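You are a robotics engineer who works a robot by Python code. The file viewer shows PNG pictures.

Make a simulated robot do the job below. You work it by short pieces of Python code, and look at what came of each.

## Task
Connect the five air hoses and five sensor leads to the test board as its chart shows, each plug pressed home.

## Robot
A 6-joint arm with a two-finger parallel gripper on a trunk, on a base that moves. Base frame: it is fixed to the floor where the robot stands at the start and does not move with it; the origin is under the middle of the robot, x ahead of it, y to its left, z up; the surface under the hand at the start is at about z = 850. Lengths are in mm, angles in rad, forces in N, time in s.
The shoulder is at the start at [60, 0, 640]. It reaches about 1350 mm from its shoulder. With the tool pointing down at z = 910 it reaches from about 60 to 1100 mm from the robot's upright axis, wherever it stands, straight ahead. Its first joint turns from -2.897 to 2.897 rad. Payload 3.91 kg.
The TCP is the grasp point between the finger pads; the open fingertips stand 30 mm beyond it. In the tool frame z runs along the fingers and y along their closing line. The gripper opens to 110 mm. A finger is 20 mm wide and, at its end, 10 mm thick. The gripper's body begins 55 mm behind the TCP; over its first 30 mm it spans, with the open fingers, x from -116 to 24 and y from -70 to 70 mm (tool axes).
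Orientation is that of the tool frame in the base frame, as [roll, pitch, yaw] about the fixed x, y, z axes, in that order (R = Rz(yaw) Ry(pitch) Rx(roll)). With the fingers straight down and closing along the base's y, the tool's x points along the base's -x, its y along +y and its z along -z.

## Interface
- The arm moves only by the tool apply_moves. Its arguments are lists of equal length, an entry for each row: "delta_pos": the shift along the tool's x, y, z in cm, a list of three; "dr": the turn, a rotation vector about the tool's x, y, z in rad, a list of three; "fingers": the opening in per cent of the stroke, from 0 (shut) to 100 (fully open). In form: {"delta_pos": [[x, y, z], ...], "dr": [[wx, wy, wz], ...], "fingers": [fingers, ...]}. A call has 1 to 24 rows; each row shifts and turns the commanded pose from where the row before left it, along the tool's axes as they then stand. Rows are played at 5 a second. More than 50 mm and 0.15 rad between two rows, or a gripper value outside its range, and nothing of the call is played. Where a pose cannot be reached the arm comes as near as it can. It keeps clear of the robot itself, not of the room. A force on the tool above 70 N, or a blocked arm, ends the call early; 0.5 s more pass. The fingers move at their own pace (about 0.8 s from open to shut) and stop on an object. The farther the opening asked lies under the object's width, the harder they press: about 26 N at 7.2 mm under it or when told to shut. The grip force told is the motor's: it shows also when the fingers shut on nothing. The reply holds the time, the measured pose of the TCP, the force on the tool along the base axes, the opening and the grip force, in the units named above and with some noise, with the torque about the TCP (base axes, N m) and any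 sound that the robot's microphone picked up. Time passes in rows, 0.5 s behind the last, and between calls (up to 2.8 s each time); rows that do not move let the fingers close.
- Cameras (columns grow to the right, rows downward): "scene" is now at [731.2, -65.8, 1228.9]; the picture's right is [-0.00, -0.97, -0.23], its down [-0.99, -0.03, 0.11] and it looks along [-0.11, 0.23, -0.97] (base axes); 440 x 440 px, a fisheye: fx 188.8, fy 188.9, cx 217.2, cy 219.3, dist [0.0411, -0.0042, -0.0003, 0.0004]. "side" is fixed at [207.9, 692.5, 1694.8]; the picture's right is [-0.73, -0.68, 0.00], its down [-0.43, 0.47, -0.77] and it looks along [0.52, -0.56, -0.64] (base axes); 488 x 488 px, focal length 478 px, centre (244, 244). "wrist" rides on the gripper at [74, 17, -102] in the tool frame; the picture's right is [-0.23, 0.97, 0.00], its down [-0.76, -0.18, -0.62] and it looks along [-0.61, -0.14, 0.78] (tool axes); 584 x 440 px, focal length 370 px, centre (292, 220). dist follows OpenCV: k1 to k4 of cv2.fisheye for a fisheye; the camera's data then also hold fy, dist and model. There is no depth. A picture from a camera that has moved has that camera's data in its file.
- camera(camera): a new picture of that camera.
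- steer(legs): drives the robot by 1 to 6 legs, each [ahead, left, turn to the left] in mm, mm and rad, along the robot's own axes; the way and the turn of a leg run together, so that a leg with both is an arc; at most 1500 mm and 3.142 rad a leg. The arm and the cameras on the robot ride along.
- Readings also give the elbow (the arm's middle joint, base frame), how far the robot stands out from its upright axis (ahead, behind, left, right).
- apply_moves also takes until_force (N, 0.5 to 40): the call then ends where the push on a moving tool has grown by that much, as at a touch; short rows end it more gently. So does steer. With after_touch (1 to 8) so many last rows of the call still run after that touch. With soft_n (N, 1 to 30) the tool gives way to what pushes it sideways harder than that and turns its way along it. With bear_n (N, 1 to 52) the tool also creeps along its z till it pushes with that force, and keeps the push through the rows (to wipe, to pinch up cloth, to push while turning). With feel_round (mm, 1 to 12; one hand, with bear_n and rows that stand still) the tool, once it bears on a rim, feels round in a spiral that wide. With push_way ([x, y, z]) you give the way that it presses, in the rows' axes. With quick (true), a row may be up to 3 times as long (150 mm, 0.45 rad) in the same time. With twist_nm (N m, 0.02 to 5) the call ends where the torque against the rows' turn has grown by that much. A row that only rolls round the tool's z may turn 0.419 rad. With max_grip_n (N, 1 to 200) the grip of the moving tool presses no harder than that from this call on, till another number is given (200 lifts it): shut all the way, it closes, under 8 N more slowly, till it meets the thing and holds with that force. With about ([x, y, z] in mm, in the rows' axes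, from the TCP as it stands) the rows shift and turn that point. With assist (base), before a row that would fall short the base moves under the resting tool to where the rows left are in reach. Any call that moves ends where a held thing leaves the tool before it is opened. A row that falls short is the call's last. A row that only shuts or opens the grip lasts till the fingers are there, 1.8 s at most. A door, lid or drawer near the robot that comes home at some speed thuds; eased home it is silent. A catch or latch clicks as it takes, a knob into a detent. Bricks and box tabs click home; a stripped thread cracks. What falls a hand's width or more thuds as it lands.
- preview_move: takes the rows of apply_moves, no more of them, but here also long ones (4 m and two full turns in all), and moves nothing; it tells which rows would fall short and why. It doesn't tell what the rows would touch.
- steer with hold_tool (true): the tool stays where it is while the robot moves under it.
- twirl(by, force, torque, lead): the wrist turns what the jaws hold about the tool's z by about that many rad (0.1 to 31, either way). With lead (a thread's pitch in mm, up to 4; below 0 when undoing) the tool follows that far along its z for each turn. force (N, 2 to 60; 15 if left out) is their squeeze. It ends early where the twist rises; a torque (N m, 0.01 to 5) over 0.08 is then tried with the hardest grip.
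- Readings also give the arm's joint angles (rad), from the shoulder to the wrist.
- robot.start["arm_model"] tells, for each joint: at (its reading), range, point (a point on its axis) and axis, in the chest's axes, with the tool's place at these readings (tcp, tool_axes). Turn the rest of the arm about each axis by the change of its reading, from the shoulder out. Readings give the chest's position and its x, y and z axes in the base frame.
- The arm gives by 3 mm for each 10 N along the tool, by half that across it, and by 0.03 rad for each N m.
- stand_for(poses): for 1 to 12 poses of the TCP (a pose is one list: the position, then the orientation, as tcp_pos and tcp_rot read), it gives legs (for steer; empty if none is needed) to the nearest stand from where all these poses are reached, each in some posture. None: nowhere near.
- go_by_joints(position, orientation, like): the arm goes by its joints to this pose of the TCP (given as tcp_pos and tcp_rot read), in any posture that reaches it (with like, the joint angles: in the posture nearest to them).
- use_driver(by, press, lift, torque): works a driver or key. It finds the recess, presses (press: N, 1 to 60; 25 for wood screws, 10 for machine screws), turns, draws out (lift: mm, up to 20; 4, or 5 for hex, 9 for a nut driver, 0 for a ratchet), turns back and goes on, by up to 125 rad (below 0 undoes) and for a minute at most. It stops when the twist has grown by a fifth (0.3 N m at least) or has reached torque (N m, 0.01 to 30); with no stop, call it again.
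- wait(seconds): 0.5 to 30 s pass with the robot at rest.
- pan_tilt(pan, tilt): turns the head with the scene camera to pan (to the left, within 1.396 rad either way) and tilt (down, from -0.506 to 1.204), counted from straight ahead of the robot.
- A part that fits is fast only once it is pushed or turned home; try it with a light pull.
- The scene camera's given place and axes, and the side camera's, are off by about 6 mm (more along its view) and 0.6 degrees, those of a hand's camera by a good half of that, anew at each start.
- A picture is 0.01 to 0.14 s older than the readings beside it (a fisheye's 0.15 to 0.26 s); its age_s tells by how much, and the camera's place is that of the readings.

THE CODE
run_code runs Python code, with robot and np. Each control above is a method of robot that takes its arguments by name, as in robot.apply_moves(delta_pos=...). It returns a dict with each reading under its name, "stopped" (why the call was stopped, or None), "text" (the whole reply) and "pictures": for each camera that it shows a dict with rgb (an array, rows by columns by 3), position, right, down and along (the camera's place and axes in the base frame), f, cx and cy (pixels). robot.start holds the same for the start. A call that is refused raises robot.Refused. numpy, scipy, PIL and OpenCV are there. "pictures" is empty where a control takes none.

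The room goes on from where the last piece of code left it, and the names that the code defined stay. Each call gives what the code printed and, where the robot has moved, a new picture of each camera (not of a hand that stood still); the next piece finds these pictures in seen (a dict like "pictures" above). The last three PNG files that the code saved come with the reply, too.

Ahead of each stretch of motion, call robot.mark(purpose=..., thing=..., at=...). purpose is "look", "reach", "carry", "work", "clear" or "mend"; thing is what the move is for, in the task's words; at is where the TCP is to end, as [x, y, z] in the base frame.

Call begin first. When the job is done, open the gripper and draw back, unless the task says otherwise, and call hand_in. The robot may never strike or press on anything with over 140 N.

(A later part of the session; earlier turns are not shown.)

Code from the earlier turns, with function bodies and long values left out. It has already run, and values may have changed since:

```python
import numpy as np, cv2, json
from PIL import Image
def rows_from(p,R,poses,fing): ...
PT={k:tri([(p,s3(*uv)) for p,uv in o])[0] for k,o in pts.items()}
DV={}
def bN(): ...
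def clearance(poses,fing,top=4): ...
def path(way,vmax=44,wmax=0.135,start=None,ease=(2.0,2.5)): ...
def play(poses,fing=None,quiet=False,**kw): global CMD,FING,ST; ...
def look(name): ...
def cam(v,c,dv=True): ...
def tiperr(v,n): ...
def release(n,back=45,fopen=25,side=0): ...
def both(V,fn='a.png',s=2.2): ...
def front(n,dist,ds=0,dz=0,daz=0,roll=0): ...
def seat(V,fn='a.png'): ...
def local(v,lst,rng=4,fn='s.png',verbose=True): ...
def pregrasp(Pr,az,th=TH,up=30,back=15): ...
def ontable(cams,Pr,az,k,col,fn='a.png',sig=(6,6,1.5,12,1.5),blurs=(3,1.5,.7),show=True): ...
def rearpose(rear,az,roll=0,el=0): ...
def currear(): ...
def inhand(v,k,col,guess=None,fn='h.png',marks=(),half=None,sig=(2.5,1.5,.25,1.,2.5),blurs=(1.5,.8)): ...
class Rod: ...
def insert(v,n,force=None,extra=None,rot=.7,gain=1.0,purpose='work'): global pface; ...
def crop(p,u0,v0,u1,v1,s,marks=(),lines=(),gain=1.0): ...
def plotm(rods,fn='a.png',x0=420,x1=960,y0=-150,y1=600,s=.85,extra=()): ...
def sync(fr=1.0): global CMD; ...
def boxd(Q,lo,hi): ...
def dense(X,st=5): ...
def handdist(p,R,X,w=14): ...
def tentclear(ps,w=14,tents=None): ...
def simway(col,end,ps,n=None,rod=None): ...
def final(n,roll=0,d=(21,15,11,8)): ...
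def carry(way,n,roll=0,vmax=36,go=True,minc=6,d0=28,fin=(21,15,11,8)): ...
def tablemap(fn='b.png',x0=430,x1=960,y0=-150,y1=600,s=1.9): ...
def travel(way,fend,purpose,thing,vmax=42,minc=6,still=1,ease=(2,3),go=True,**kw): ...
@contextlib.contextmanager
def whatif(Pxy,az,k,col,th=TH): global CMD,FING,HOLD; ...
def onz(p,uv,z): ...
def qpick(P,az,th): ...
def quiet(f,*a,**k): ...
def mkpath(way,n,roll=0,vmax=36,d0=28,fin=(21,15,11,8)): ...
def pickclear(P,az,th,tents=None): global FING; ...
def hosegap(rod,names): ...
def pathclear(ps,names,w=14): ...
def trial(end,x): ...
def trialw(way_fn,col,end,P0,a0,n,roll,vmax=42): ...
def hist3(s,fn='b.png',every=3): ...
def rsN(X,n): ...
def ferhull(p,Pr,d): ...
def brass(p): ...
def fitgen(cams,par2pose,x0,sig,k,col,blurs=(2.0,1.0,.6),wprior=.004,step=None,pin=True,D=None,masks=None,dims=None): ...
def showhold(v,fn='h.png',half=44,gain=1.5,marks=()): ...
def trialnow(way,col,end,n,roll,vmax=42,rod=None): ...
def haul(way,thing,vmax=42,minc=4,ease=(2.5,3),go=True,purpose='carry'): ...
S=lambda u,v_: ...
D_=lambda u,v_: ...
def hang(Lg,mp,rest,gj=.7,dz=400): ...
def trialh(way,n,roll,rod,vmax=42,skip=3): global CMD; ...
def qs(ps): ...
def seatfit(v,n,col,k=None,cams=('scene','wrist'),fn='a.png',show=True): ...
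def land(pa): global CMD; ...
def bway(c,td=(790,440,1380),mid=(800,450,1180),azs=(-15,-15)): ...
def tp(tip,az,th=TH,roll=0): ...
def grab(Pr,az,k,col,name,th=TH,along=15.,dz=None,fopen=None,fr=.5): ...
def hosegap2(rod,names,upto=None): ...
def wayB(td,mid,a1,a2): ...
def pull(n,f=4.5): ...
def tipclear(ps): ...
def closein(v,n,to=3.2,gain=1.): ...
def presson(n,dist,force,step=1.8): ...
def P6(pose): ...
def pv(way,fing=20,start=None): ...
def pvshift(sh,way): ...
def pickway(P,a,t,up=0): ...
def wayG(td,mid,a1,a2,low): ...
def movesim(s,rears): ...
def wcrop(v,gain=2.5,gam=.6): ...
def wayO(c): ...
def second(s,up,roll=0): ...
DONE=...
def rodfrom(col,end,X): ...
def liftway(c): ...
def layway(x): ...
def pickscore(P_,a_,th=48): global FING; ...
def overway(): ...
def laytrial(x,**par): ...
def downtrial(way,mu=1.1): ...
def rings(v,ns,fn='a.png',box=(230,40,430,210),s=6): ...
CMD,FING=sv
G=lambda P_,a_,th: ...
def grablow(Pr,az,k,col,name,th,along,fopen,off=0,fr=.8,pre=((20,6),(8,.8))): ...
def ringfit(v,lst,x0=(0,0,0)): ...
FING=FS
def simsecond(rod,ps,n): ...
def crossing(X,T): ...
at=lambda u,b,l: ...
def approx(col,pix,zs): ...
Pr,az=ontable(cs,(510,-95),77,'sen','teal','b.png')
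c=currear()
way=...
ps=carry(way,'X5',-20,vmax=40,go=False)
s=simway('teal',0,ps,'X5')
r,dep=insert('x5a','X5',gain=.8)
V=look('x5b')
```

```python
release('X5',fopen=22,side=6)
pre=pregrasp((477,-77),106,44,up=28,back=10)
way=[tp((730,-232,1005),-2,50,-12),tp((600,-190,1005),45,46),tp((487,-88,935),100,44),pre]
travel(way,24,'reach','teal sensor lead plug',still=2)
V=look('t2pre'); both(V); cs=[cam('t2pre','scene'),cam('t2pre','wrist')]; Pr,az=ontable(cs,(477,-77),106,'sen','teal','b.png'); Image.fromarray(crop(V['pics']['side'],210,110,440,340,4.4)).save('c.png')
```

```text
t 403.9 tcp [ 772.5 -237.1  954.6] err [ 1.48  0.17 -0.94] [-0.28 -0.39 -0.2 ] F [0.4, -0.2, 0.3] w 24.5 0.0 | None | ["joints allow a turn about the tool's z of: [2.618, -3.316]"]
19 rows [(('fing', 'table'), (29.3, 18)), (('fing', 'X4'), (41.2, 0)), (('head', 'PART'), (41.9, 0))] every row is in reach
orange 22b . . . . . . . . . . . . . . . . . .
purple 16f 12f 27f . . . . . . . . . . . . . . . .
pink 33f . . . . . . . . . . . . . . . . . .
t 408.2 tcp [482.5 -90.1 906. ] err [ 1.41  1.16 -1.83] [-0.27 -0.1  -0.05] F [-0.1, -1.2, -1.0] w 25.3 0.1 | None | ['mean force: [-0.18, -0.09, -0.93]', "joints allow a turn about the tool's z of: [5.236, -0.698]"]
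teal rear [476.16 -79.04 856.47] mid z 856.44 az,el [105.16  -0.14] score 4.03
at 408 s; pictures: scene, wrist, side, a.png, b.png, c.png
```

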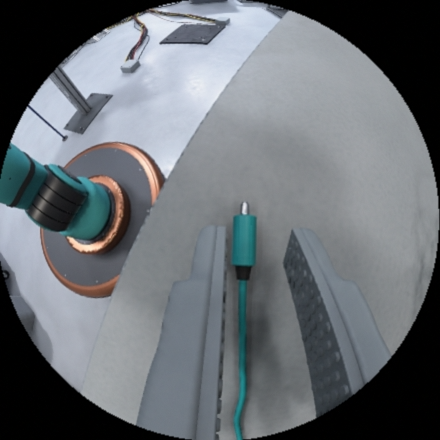

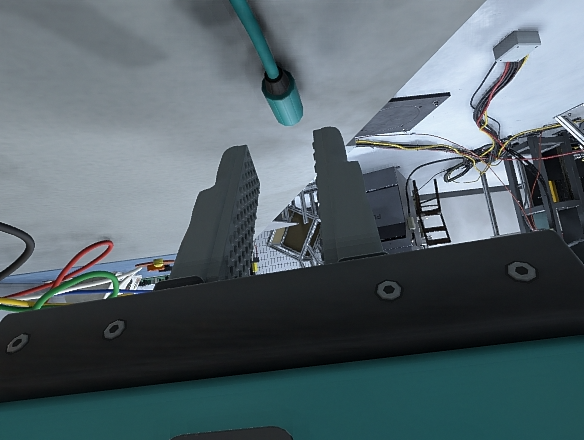

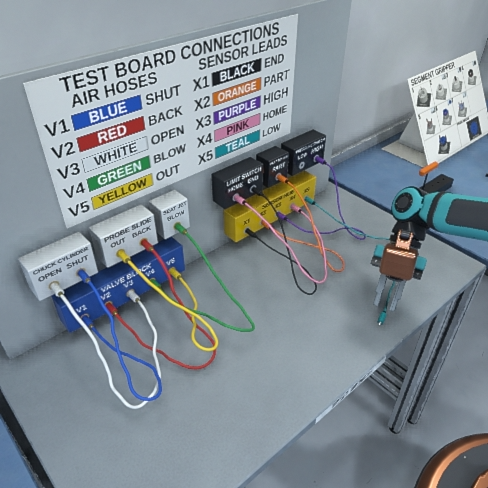

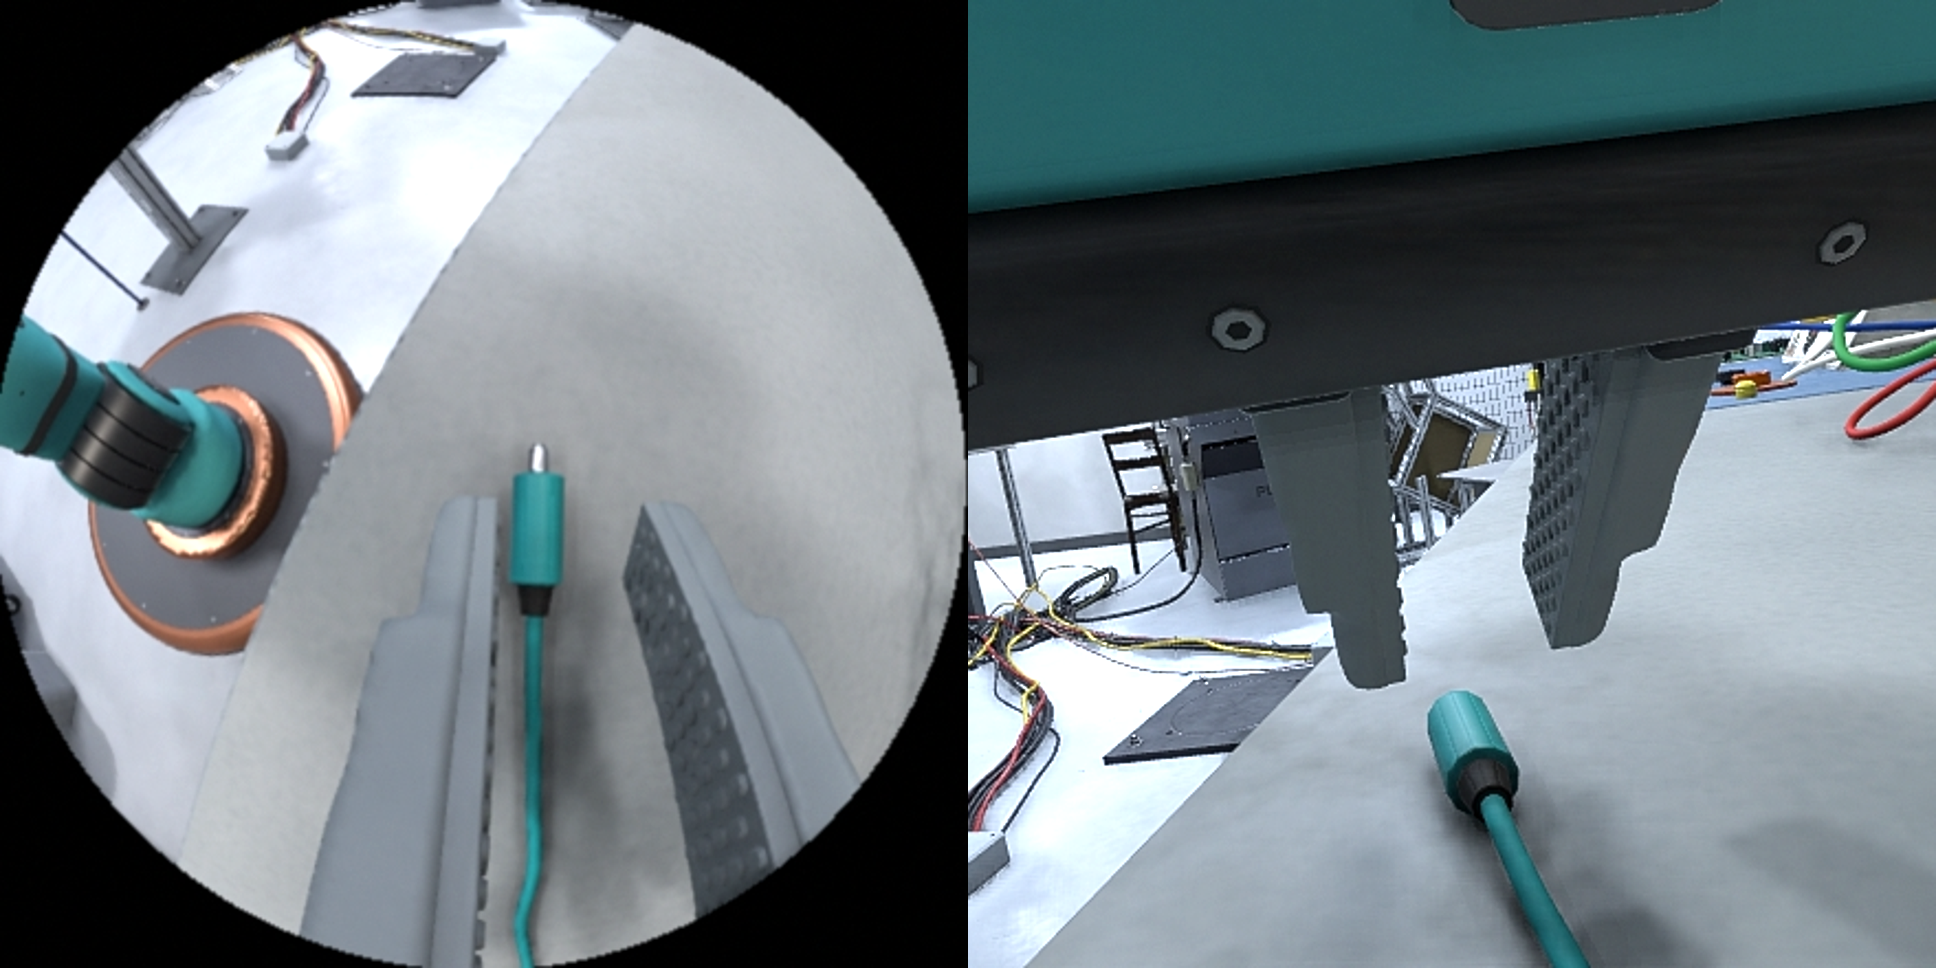

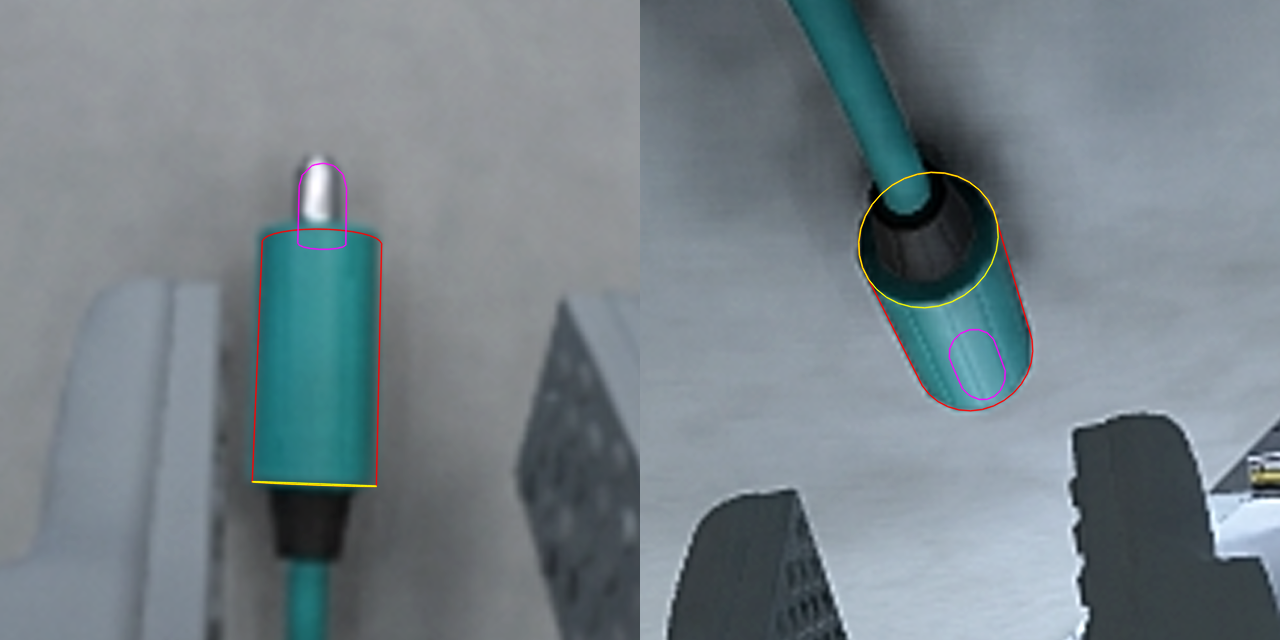

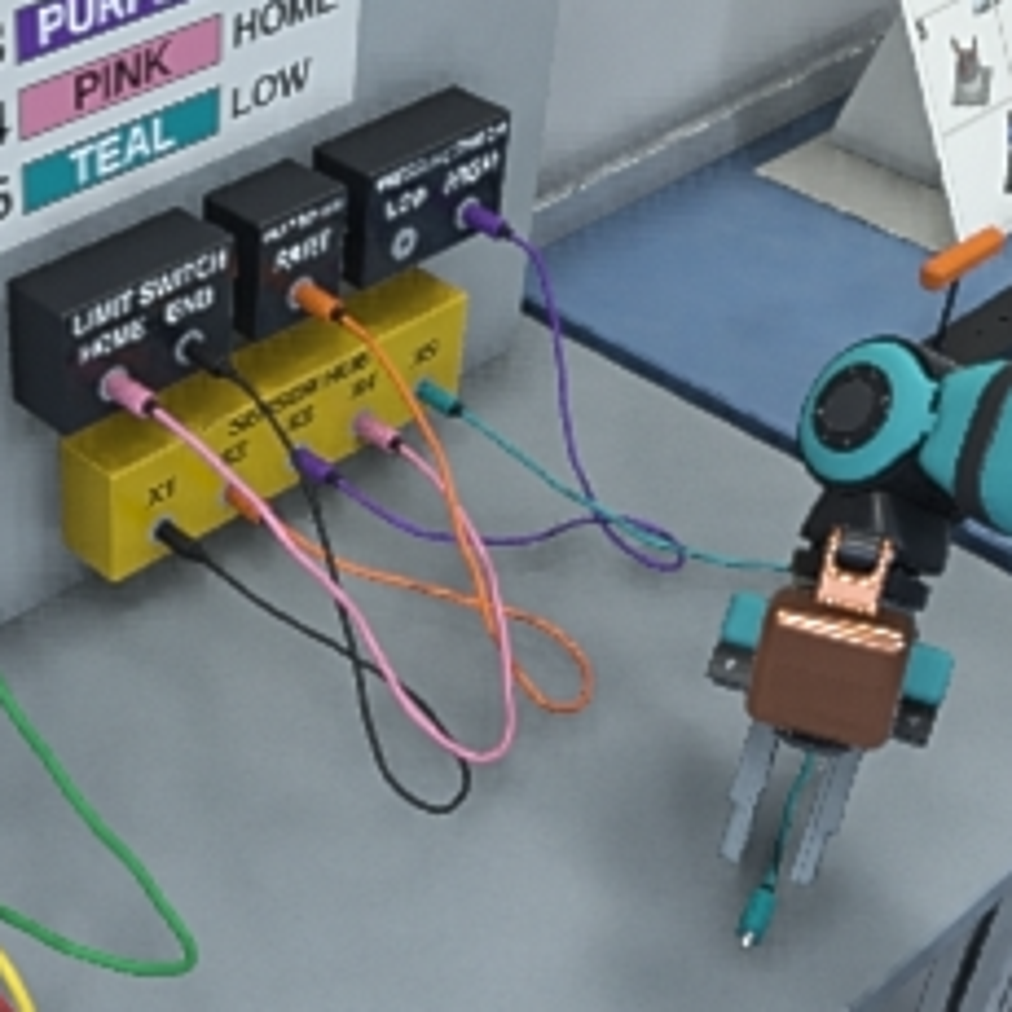

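```python
print(Pr,az,FING)
V=look('t2chk'); both(V)
```

```text
[476.16 -79.04 856.44] 105.15505292824281 24.0
at 408 s; pictures: a.png
```

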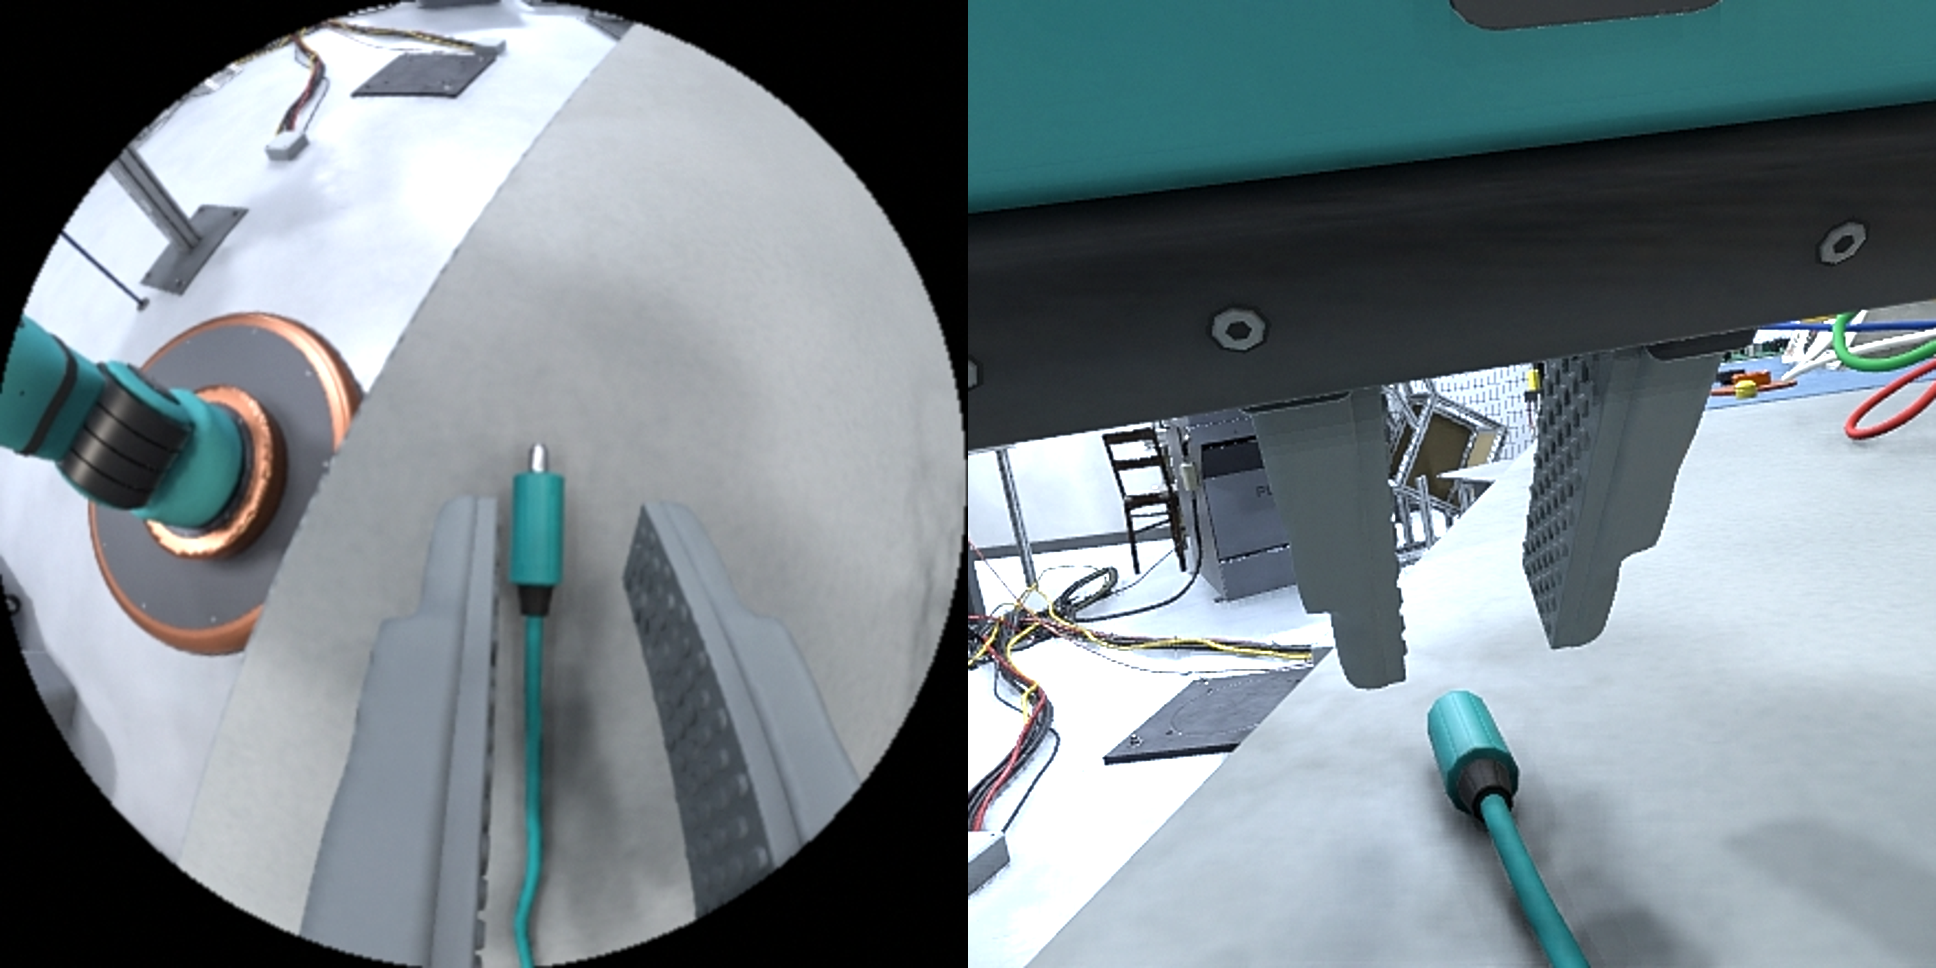

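```python
r=grab(Pr,az,'sen','teal','t2held',th=44,along=13.4,dz=0,fr=.8); c=currear(); print(c,HOLD)
way=[rearpose(c+[4,-4,14],102),rearpose([545,-150,950],65),rearpose([680,-222,1020],15),front('LOW',65,0,-2,3)]
ps=carry(way,'LOW',0,minc=4,go=False)
V=look('t2h2'); both(V)
Image.fromarray(crop(V['pics']['side'],150,80,488,400,3.5,gain=1.1)).save('b.png')
```

```text
[(('fing', 'table'), (1.3, 3)), (('wcam', 'table'), (33.7, 3)), (('body', 'table'), (52.7, 3)), (('head', 'table'), (98.0, 3)), (('wrist', 'table'), (115.8, 3))]
t 410.5 tcp [477.  -85.  879.3] err [-1.11  1.22 -0.53] [-0.19  0.06 -0.22] F [0.8, -0.3, 0.2] w 12.5 26.1 | None | ['mean force: [0.07, 0.2, 0.24]', "joints allow a turn about the tool's z of: [5.236, -0.698]"]
change fwd,up,side,yaw,pitch [0.32 1.87 0.17 0.82 1.33] score 2.28
hold rear [ 9.52  0.05 21.03] tilt 42.7 yaw 0.8
(array([474.92, -77.59, 857.53]), array([105.7,   1.2]))
[474.92 -77.59 857.53] {'r': array([ 9.52,  0.05, 21.03]), 'd': array([-0.74,  0.01,  0.68]), 'k': 'sen', 'col': 'teal', 'tip': array([-17.31,   0.57,  45.77])}
21 rows [(('fing', 'table'), (11.7, 0)), (('fing', 'upX'), (23.8, 20)), (('fing', 'HIGH'), (28.7, 20))] every row is in reach
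purple . . . . . . . . . . . . . . 39f 32f 31f 31f 31f 31f 31f
at 411 s; pictures: scene, wrist, side, h.png, a.png, b.png
```

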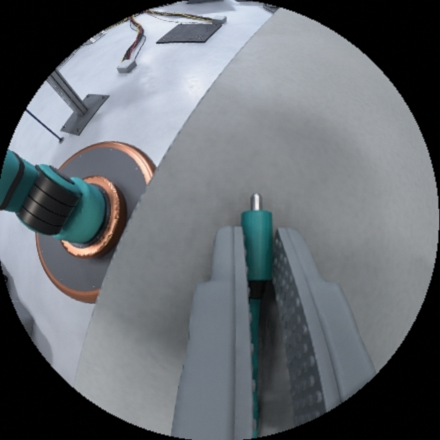

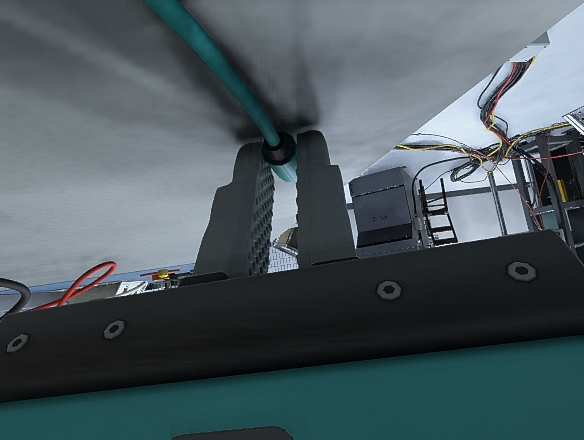

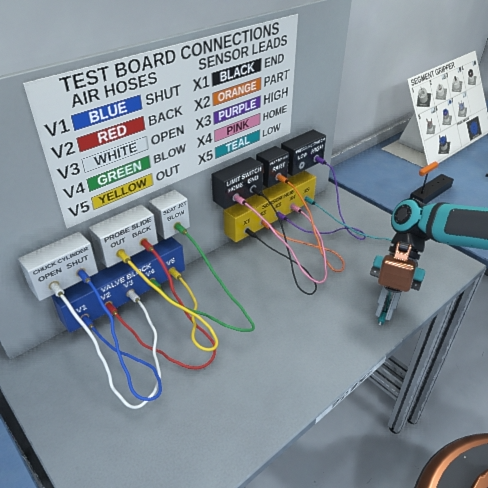

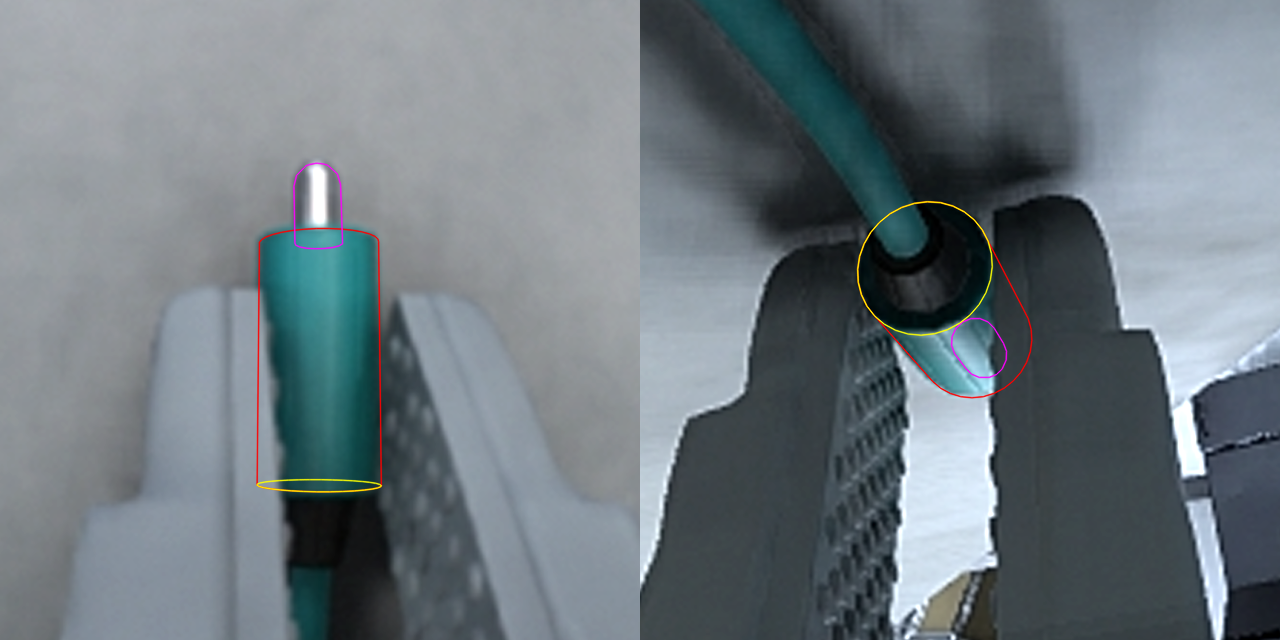

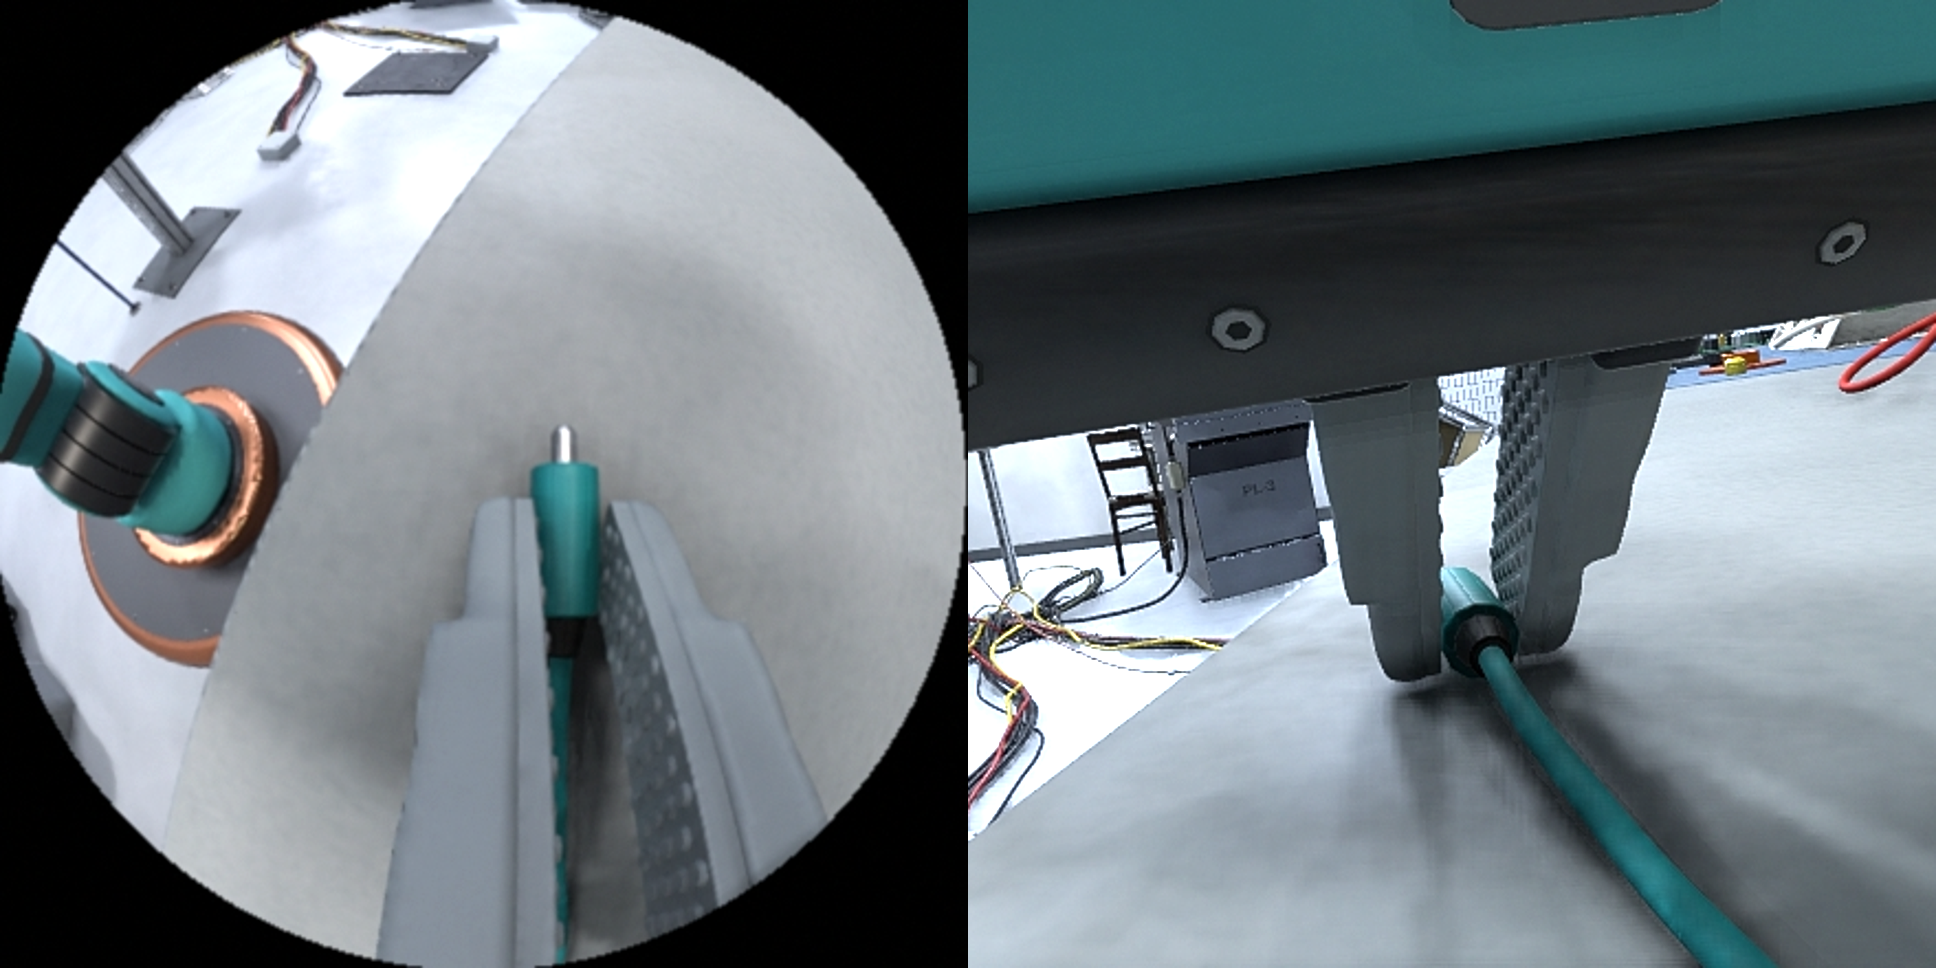

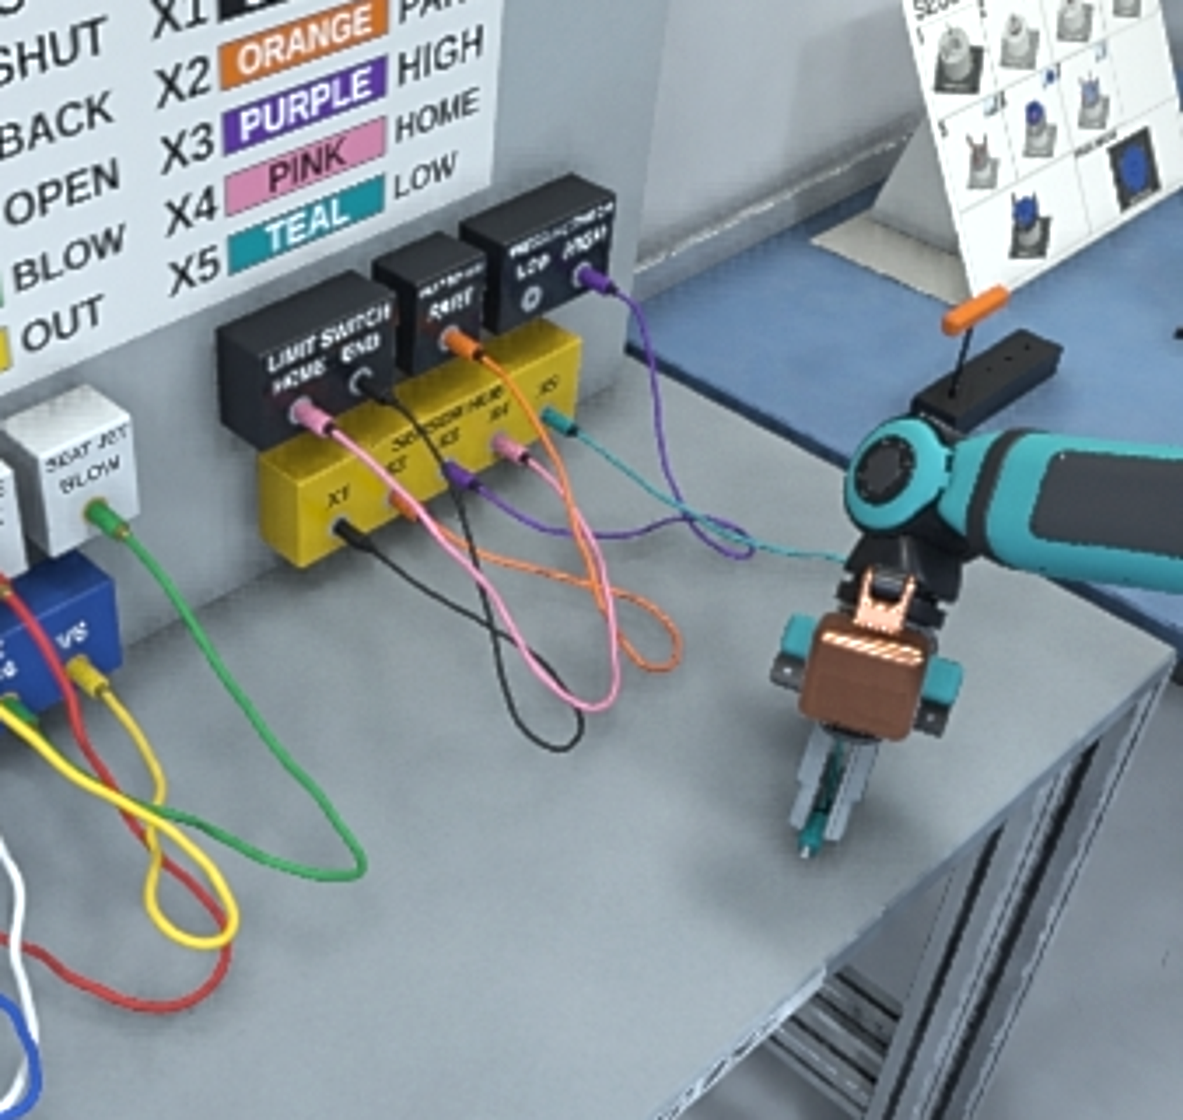

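```python
r=carry(way,'LOW',0,minc=4)
V=look('la'); both(V); DV['la']=np.r_[-1,0,0,0,0,0]
print(local('la',[('scene','LOW')],rng=6))
```

```text
21 rows [(('fing', 'table'), (11.7, 0)), (('fing', 'upX'), (23.8, 20)), (('fing', 'HIGH'), (28.7, 20))] every row is in reach
purple . . . . . . . . . . . . . . 39f 32f 31f 31f 31f 31f 31f
t 415.2 tcp [ 798.5 -233.3 1051.8] err [ 0.33 -0.35  0.31] [ 0.3  -0.17 -0.03] F [0.4, 0.4, -0.3] w 12.5 26.5 | None | ["joints allow a turn about the tool's z of: [3.142, -2.793]"]
local la [('s', 'LOW')] dv [-1.07 -1.02 -0.29] [-0.  0. -0.] dh [-0.06 -0.06 -0.02] res px [0.0, 0.0]
None
at 416 s; pictures: scene, wrist, side, a.png, s.png
```

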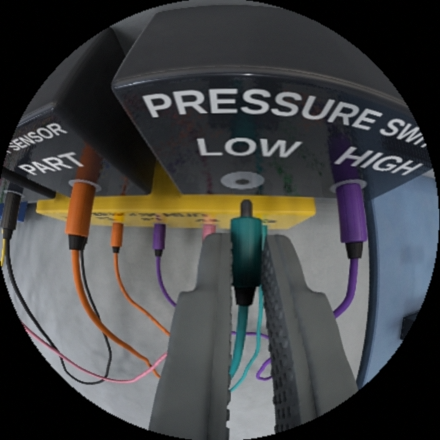

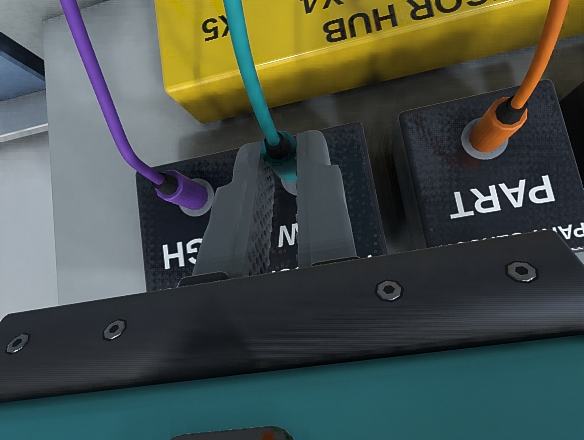

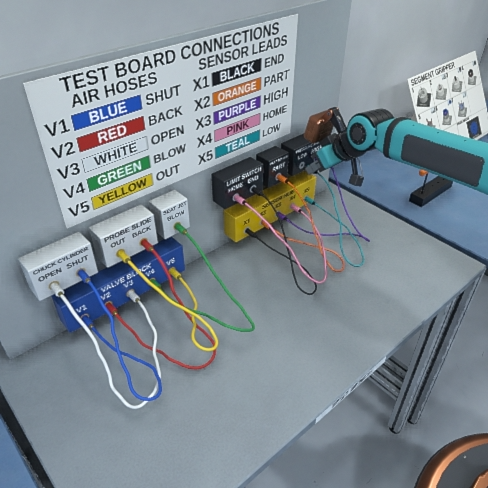

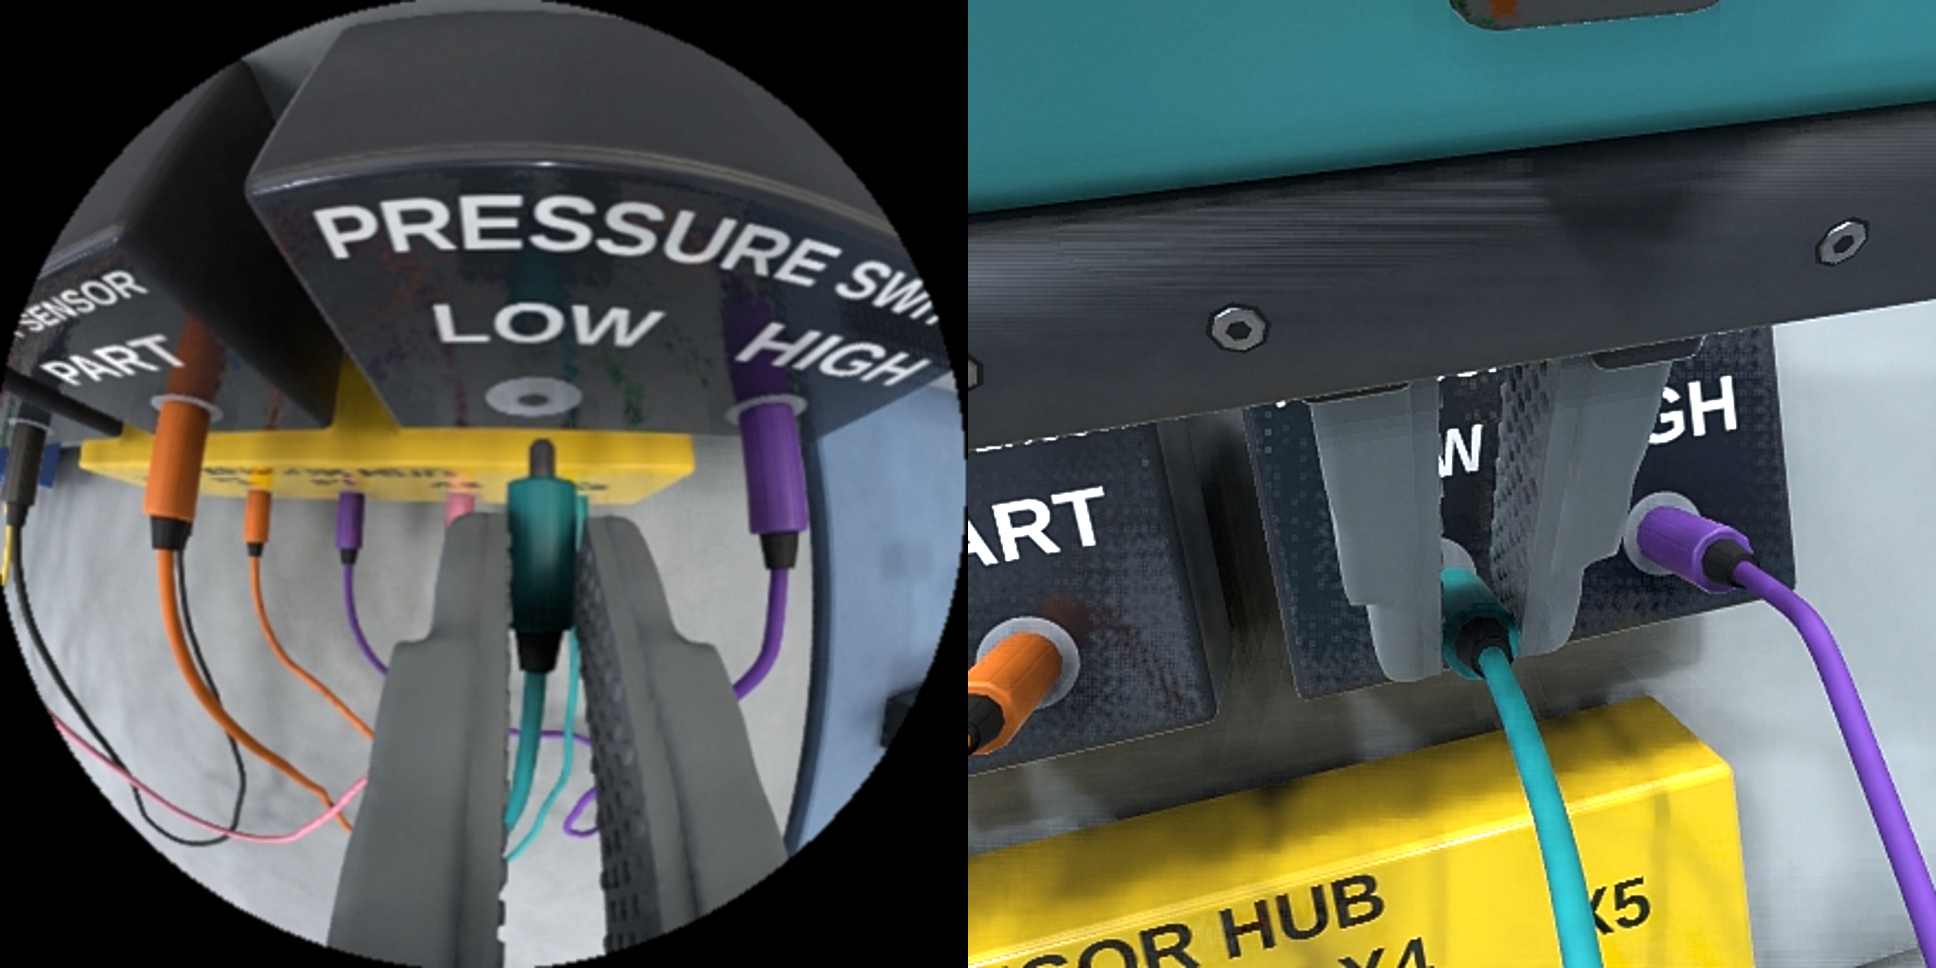

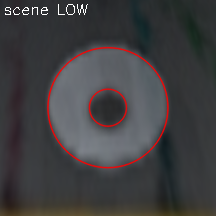

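```python
print(ringfit('la',[('scene','LOW'),('wrist','LOW'),('wrist','HIGH'),('wrist','PART')],DV['la'][:3]))
print(inhand('la','sen','teal',marks=[PT['LOW']],half=40,sig=(1.5,1,.25,1,1.5))); print(tiperr('la','LOW'))
```

```text
ringfit [-1.34 -0.7   0.34 -0.29 -0.25  0.08] -79.8
None
change fwd,up,side,yaw,pitch [-0.52 -0.26  0.04 -0.1  -0.02] score 2.65
hold rear [10.08  0.05 20.87] tilt 42.7 yaw -0.1
(array([ 803.92, -234.67, 1029.98]), array([-7.3,  0.1]))
[-9.35 -1.63  0.48]
at 416 s; pictures: s.png, h.png
```

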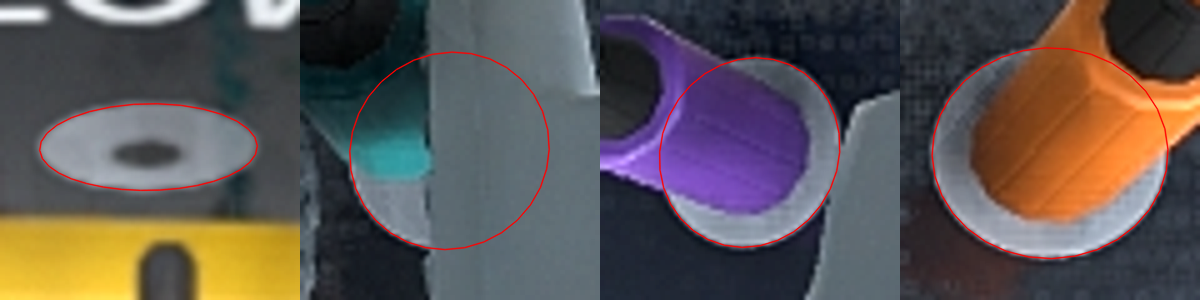

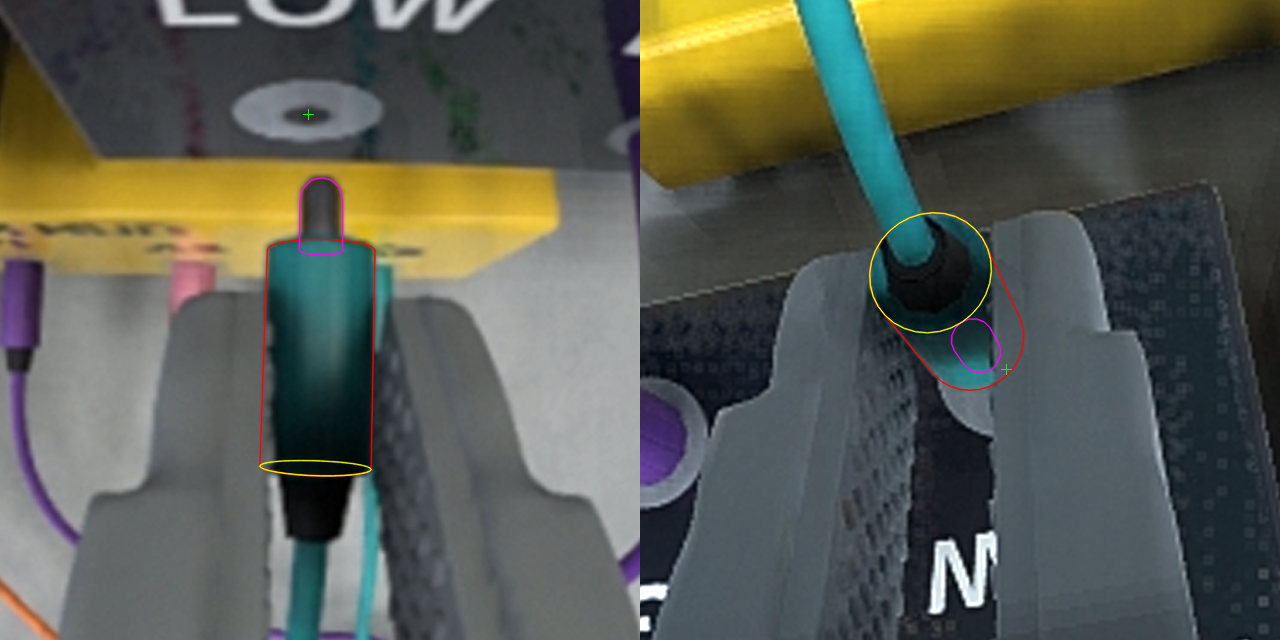

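```python
r,dep=insert('la','LOW',gain=.85)
if 'snap' in r['text']: pull('LOW')
seat(look('la2'))
```

```text
err [-9.35 -1.39  0.41] turn [0.01 0.07 0.66] 10 rows
t 418.1 tcp [ 816.  -235.5 1052.4] err [-7.32 -0.34  0.95] [-0.23  0.18  0.08] F [-3.1, 1.7, -0.6] w 12.4 26.0 | stopped in row 10: the force on the tool changed by as much as was asked; the commanded pose now lies on the row's line, as far along as the tool got | ["joints allow a turn about the tool's z of: [3.142, -2.793]", 'heard: snap', "stopped in row 10: the force on the tool changed by as much as was asked; the commanded pose now lies on the row's line, as far along as the tool got"]
depth [ 8.26 -1.14  0.95] of 9.5
t 419.4 tcp [ 815.9 -235.4 1052.2] err [ 6.26 -0.61 -0.2 ] [-0.07 -0.28 -0.04] F [0.3, -0.7, -1.5] w 12.4 25.4 | stopped in row 4: the force on the tool changed by as much as was asked; the commanded pose now lies on the row's line, as far along as the tool got | ["joints allow a turn about the tool's z of: [3.142, -2.793]", "stopped in row 4: the force on the tool changed by as much as was asked; the commanded pose now lies on the row's line, as far along as the tool got"]
pull: moved [-0.11  0.09 -0.2 ] force along n -3.3 -> 0.4
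at 419 s; pictures: scene, wrist, side, a.png
```

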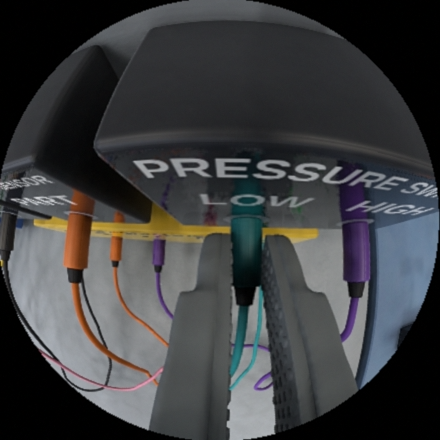

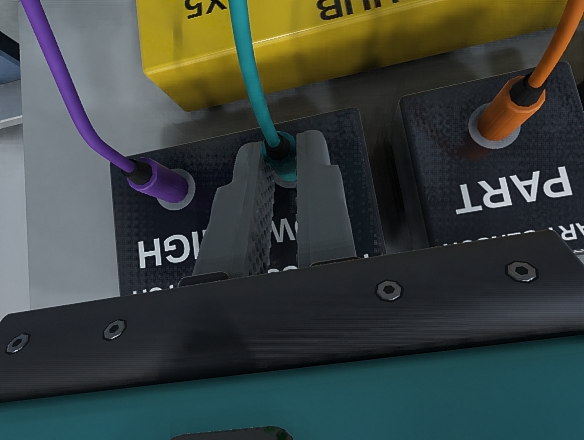

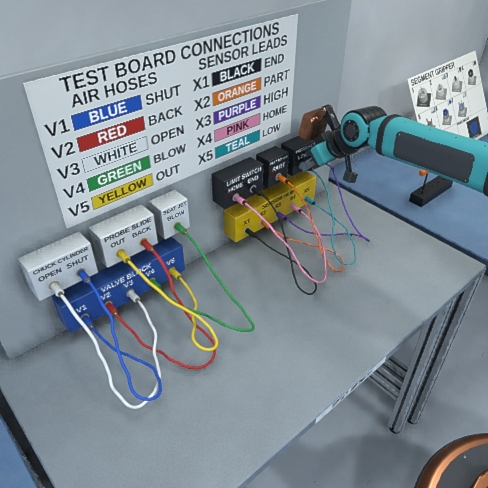

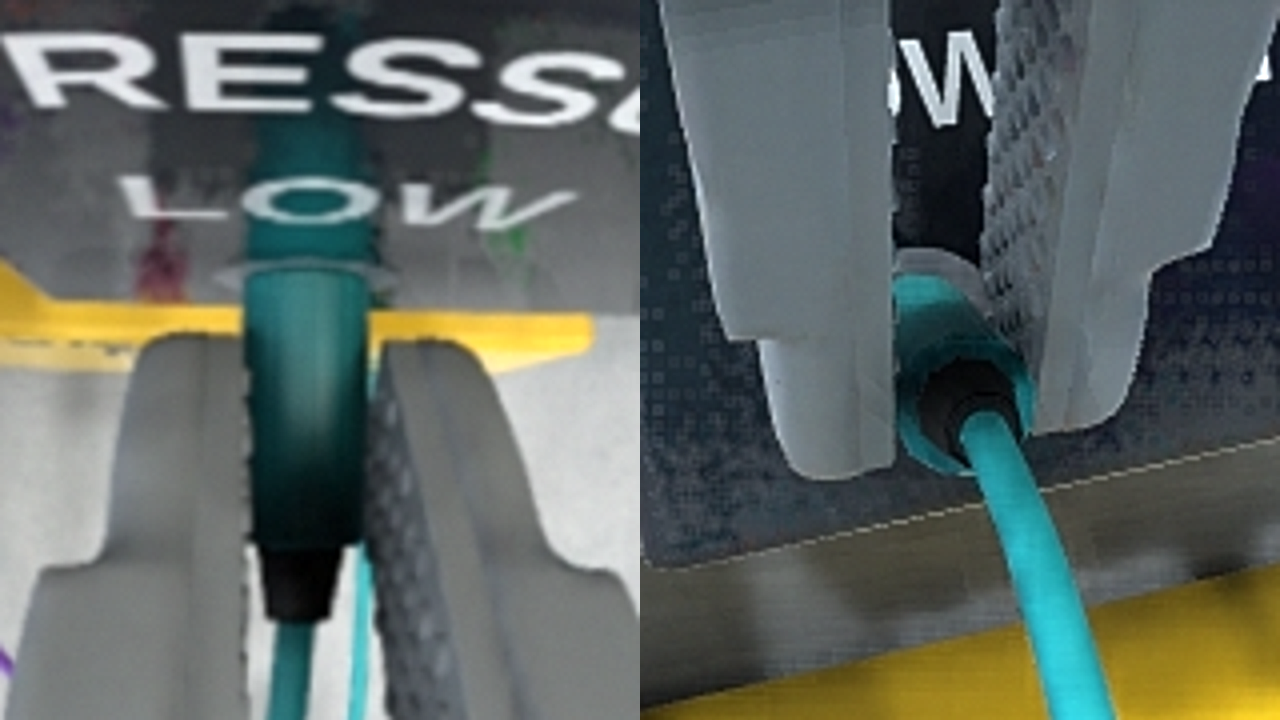

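```python
sync(); pS,RS=CMD
w0=(pS-45*RS[:,2]-6*bN(),RS)
ps=[(pS+0.6*bN(),RS)]*2+[(pS+(w0[0]-pS)*s,RS) for s in (.15,.5,1.)]
_save=CMD; CMD=w0
end=tp((640,-170,1130),3,44)
ps2=path([(w0[0]-30*RS[:,2]-10*bN(),RS),end],vmax=40,ease=(1,3)); CMD=_save
allp=ps+ps2+[ps2[-1]]
fg=np.r_[[22]*len(ps),np.linspace(22,80,len(ps2)+1)[1:],80]
print(len(allp),clearance(allp[3:],fg[3:],3)); tentclear(allp,60)
print(np.round([np.linalg.norm(b[0]-a[0]) for a,b in zip(allp[:-1],allp[1:])]))
pv=robot.preview_move(**rows_from(*CMD,allp,fg))['text']; print(pv)
assert 'every row' in pv
robot.mark(purpose='clear',thing='teal plug in LOW; hand clear of the test board',at=allp[-1][0].tolist())
r=play(allp,fg); DONE.append('LOW') if 'LOW' not in DONE else None
V=look('fin'); both(V)
Image.fromarray(crop(V['pics']['side'],10,170,250,420,4.5,gain=1.1)).save('b.png')
Image.fromarray(crop(V['pics']['side'],200,110,400,310,5.5,gain=1.2)).save('c.png')
print(DONE,len(DONE))
```

```text
12 [(('fing', 'upX'), (24.4, 0)), (('fing', 'HIGH'), (25.7, 0)), (('fing', 'PART'), (57.1, 0))]
purple 8f 8f 8f 13f 30f . . . . . . .
[ 0.  8. 17. 25. 38. 38. 38. 38. 25. 13.  0.]
every row is in reach
t 422.4 tcp [ 620.9 -171.6 1152.3] err [ 1.71 -0.51  0.72] [-0.15  0.1  -0.19] F [-0.6, 1.6, -0.1] w 87.8 0.0 | None | ["joints allow a turn about the tool's z of: [3.316, -2.618]"]
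['X1', 'END', 'V2', 'BACK', 'V5', 'OUT', 'V3', 'V1', 'SHUT', 'OPEN', 'V4', 'BLOW', 'X2', 'PART', 'X3', 'HIGH', 'HOME', 'X4', 'X5', 'LOW'] 20
at 422 s; pictures: scene, wrist, side, a.png, b.png, c.png
```

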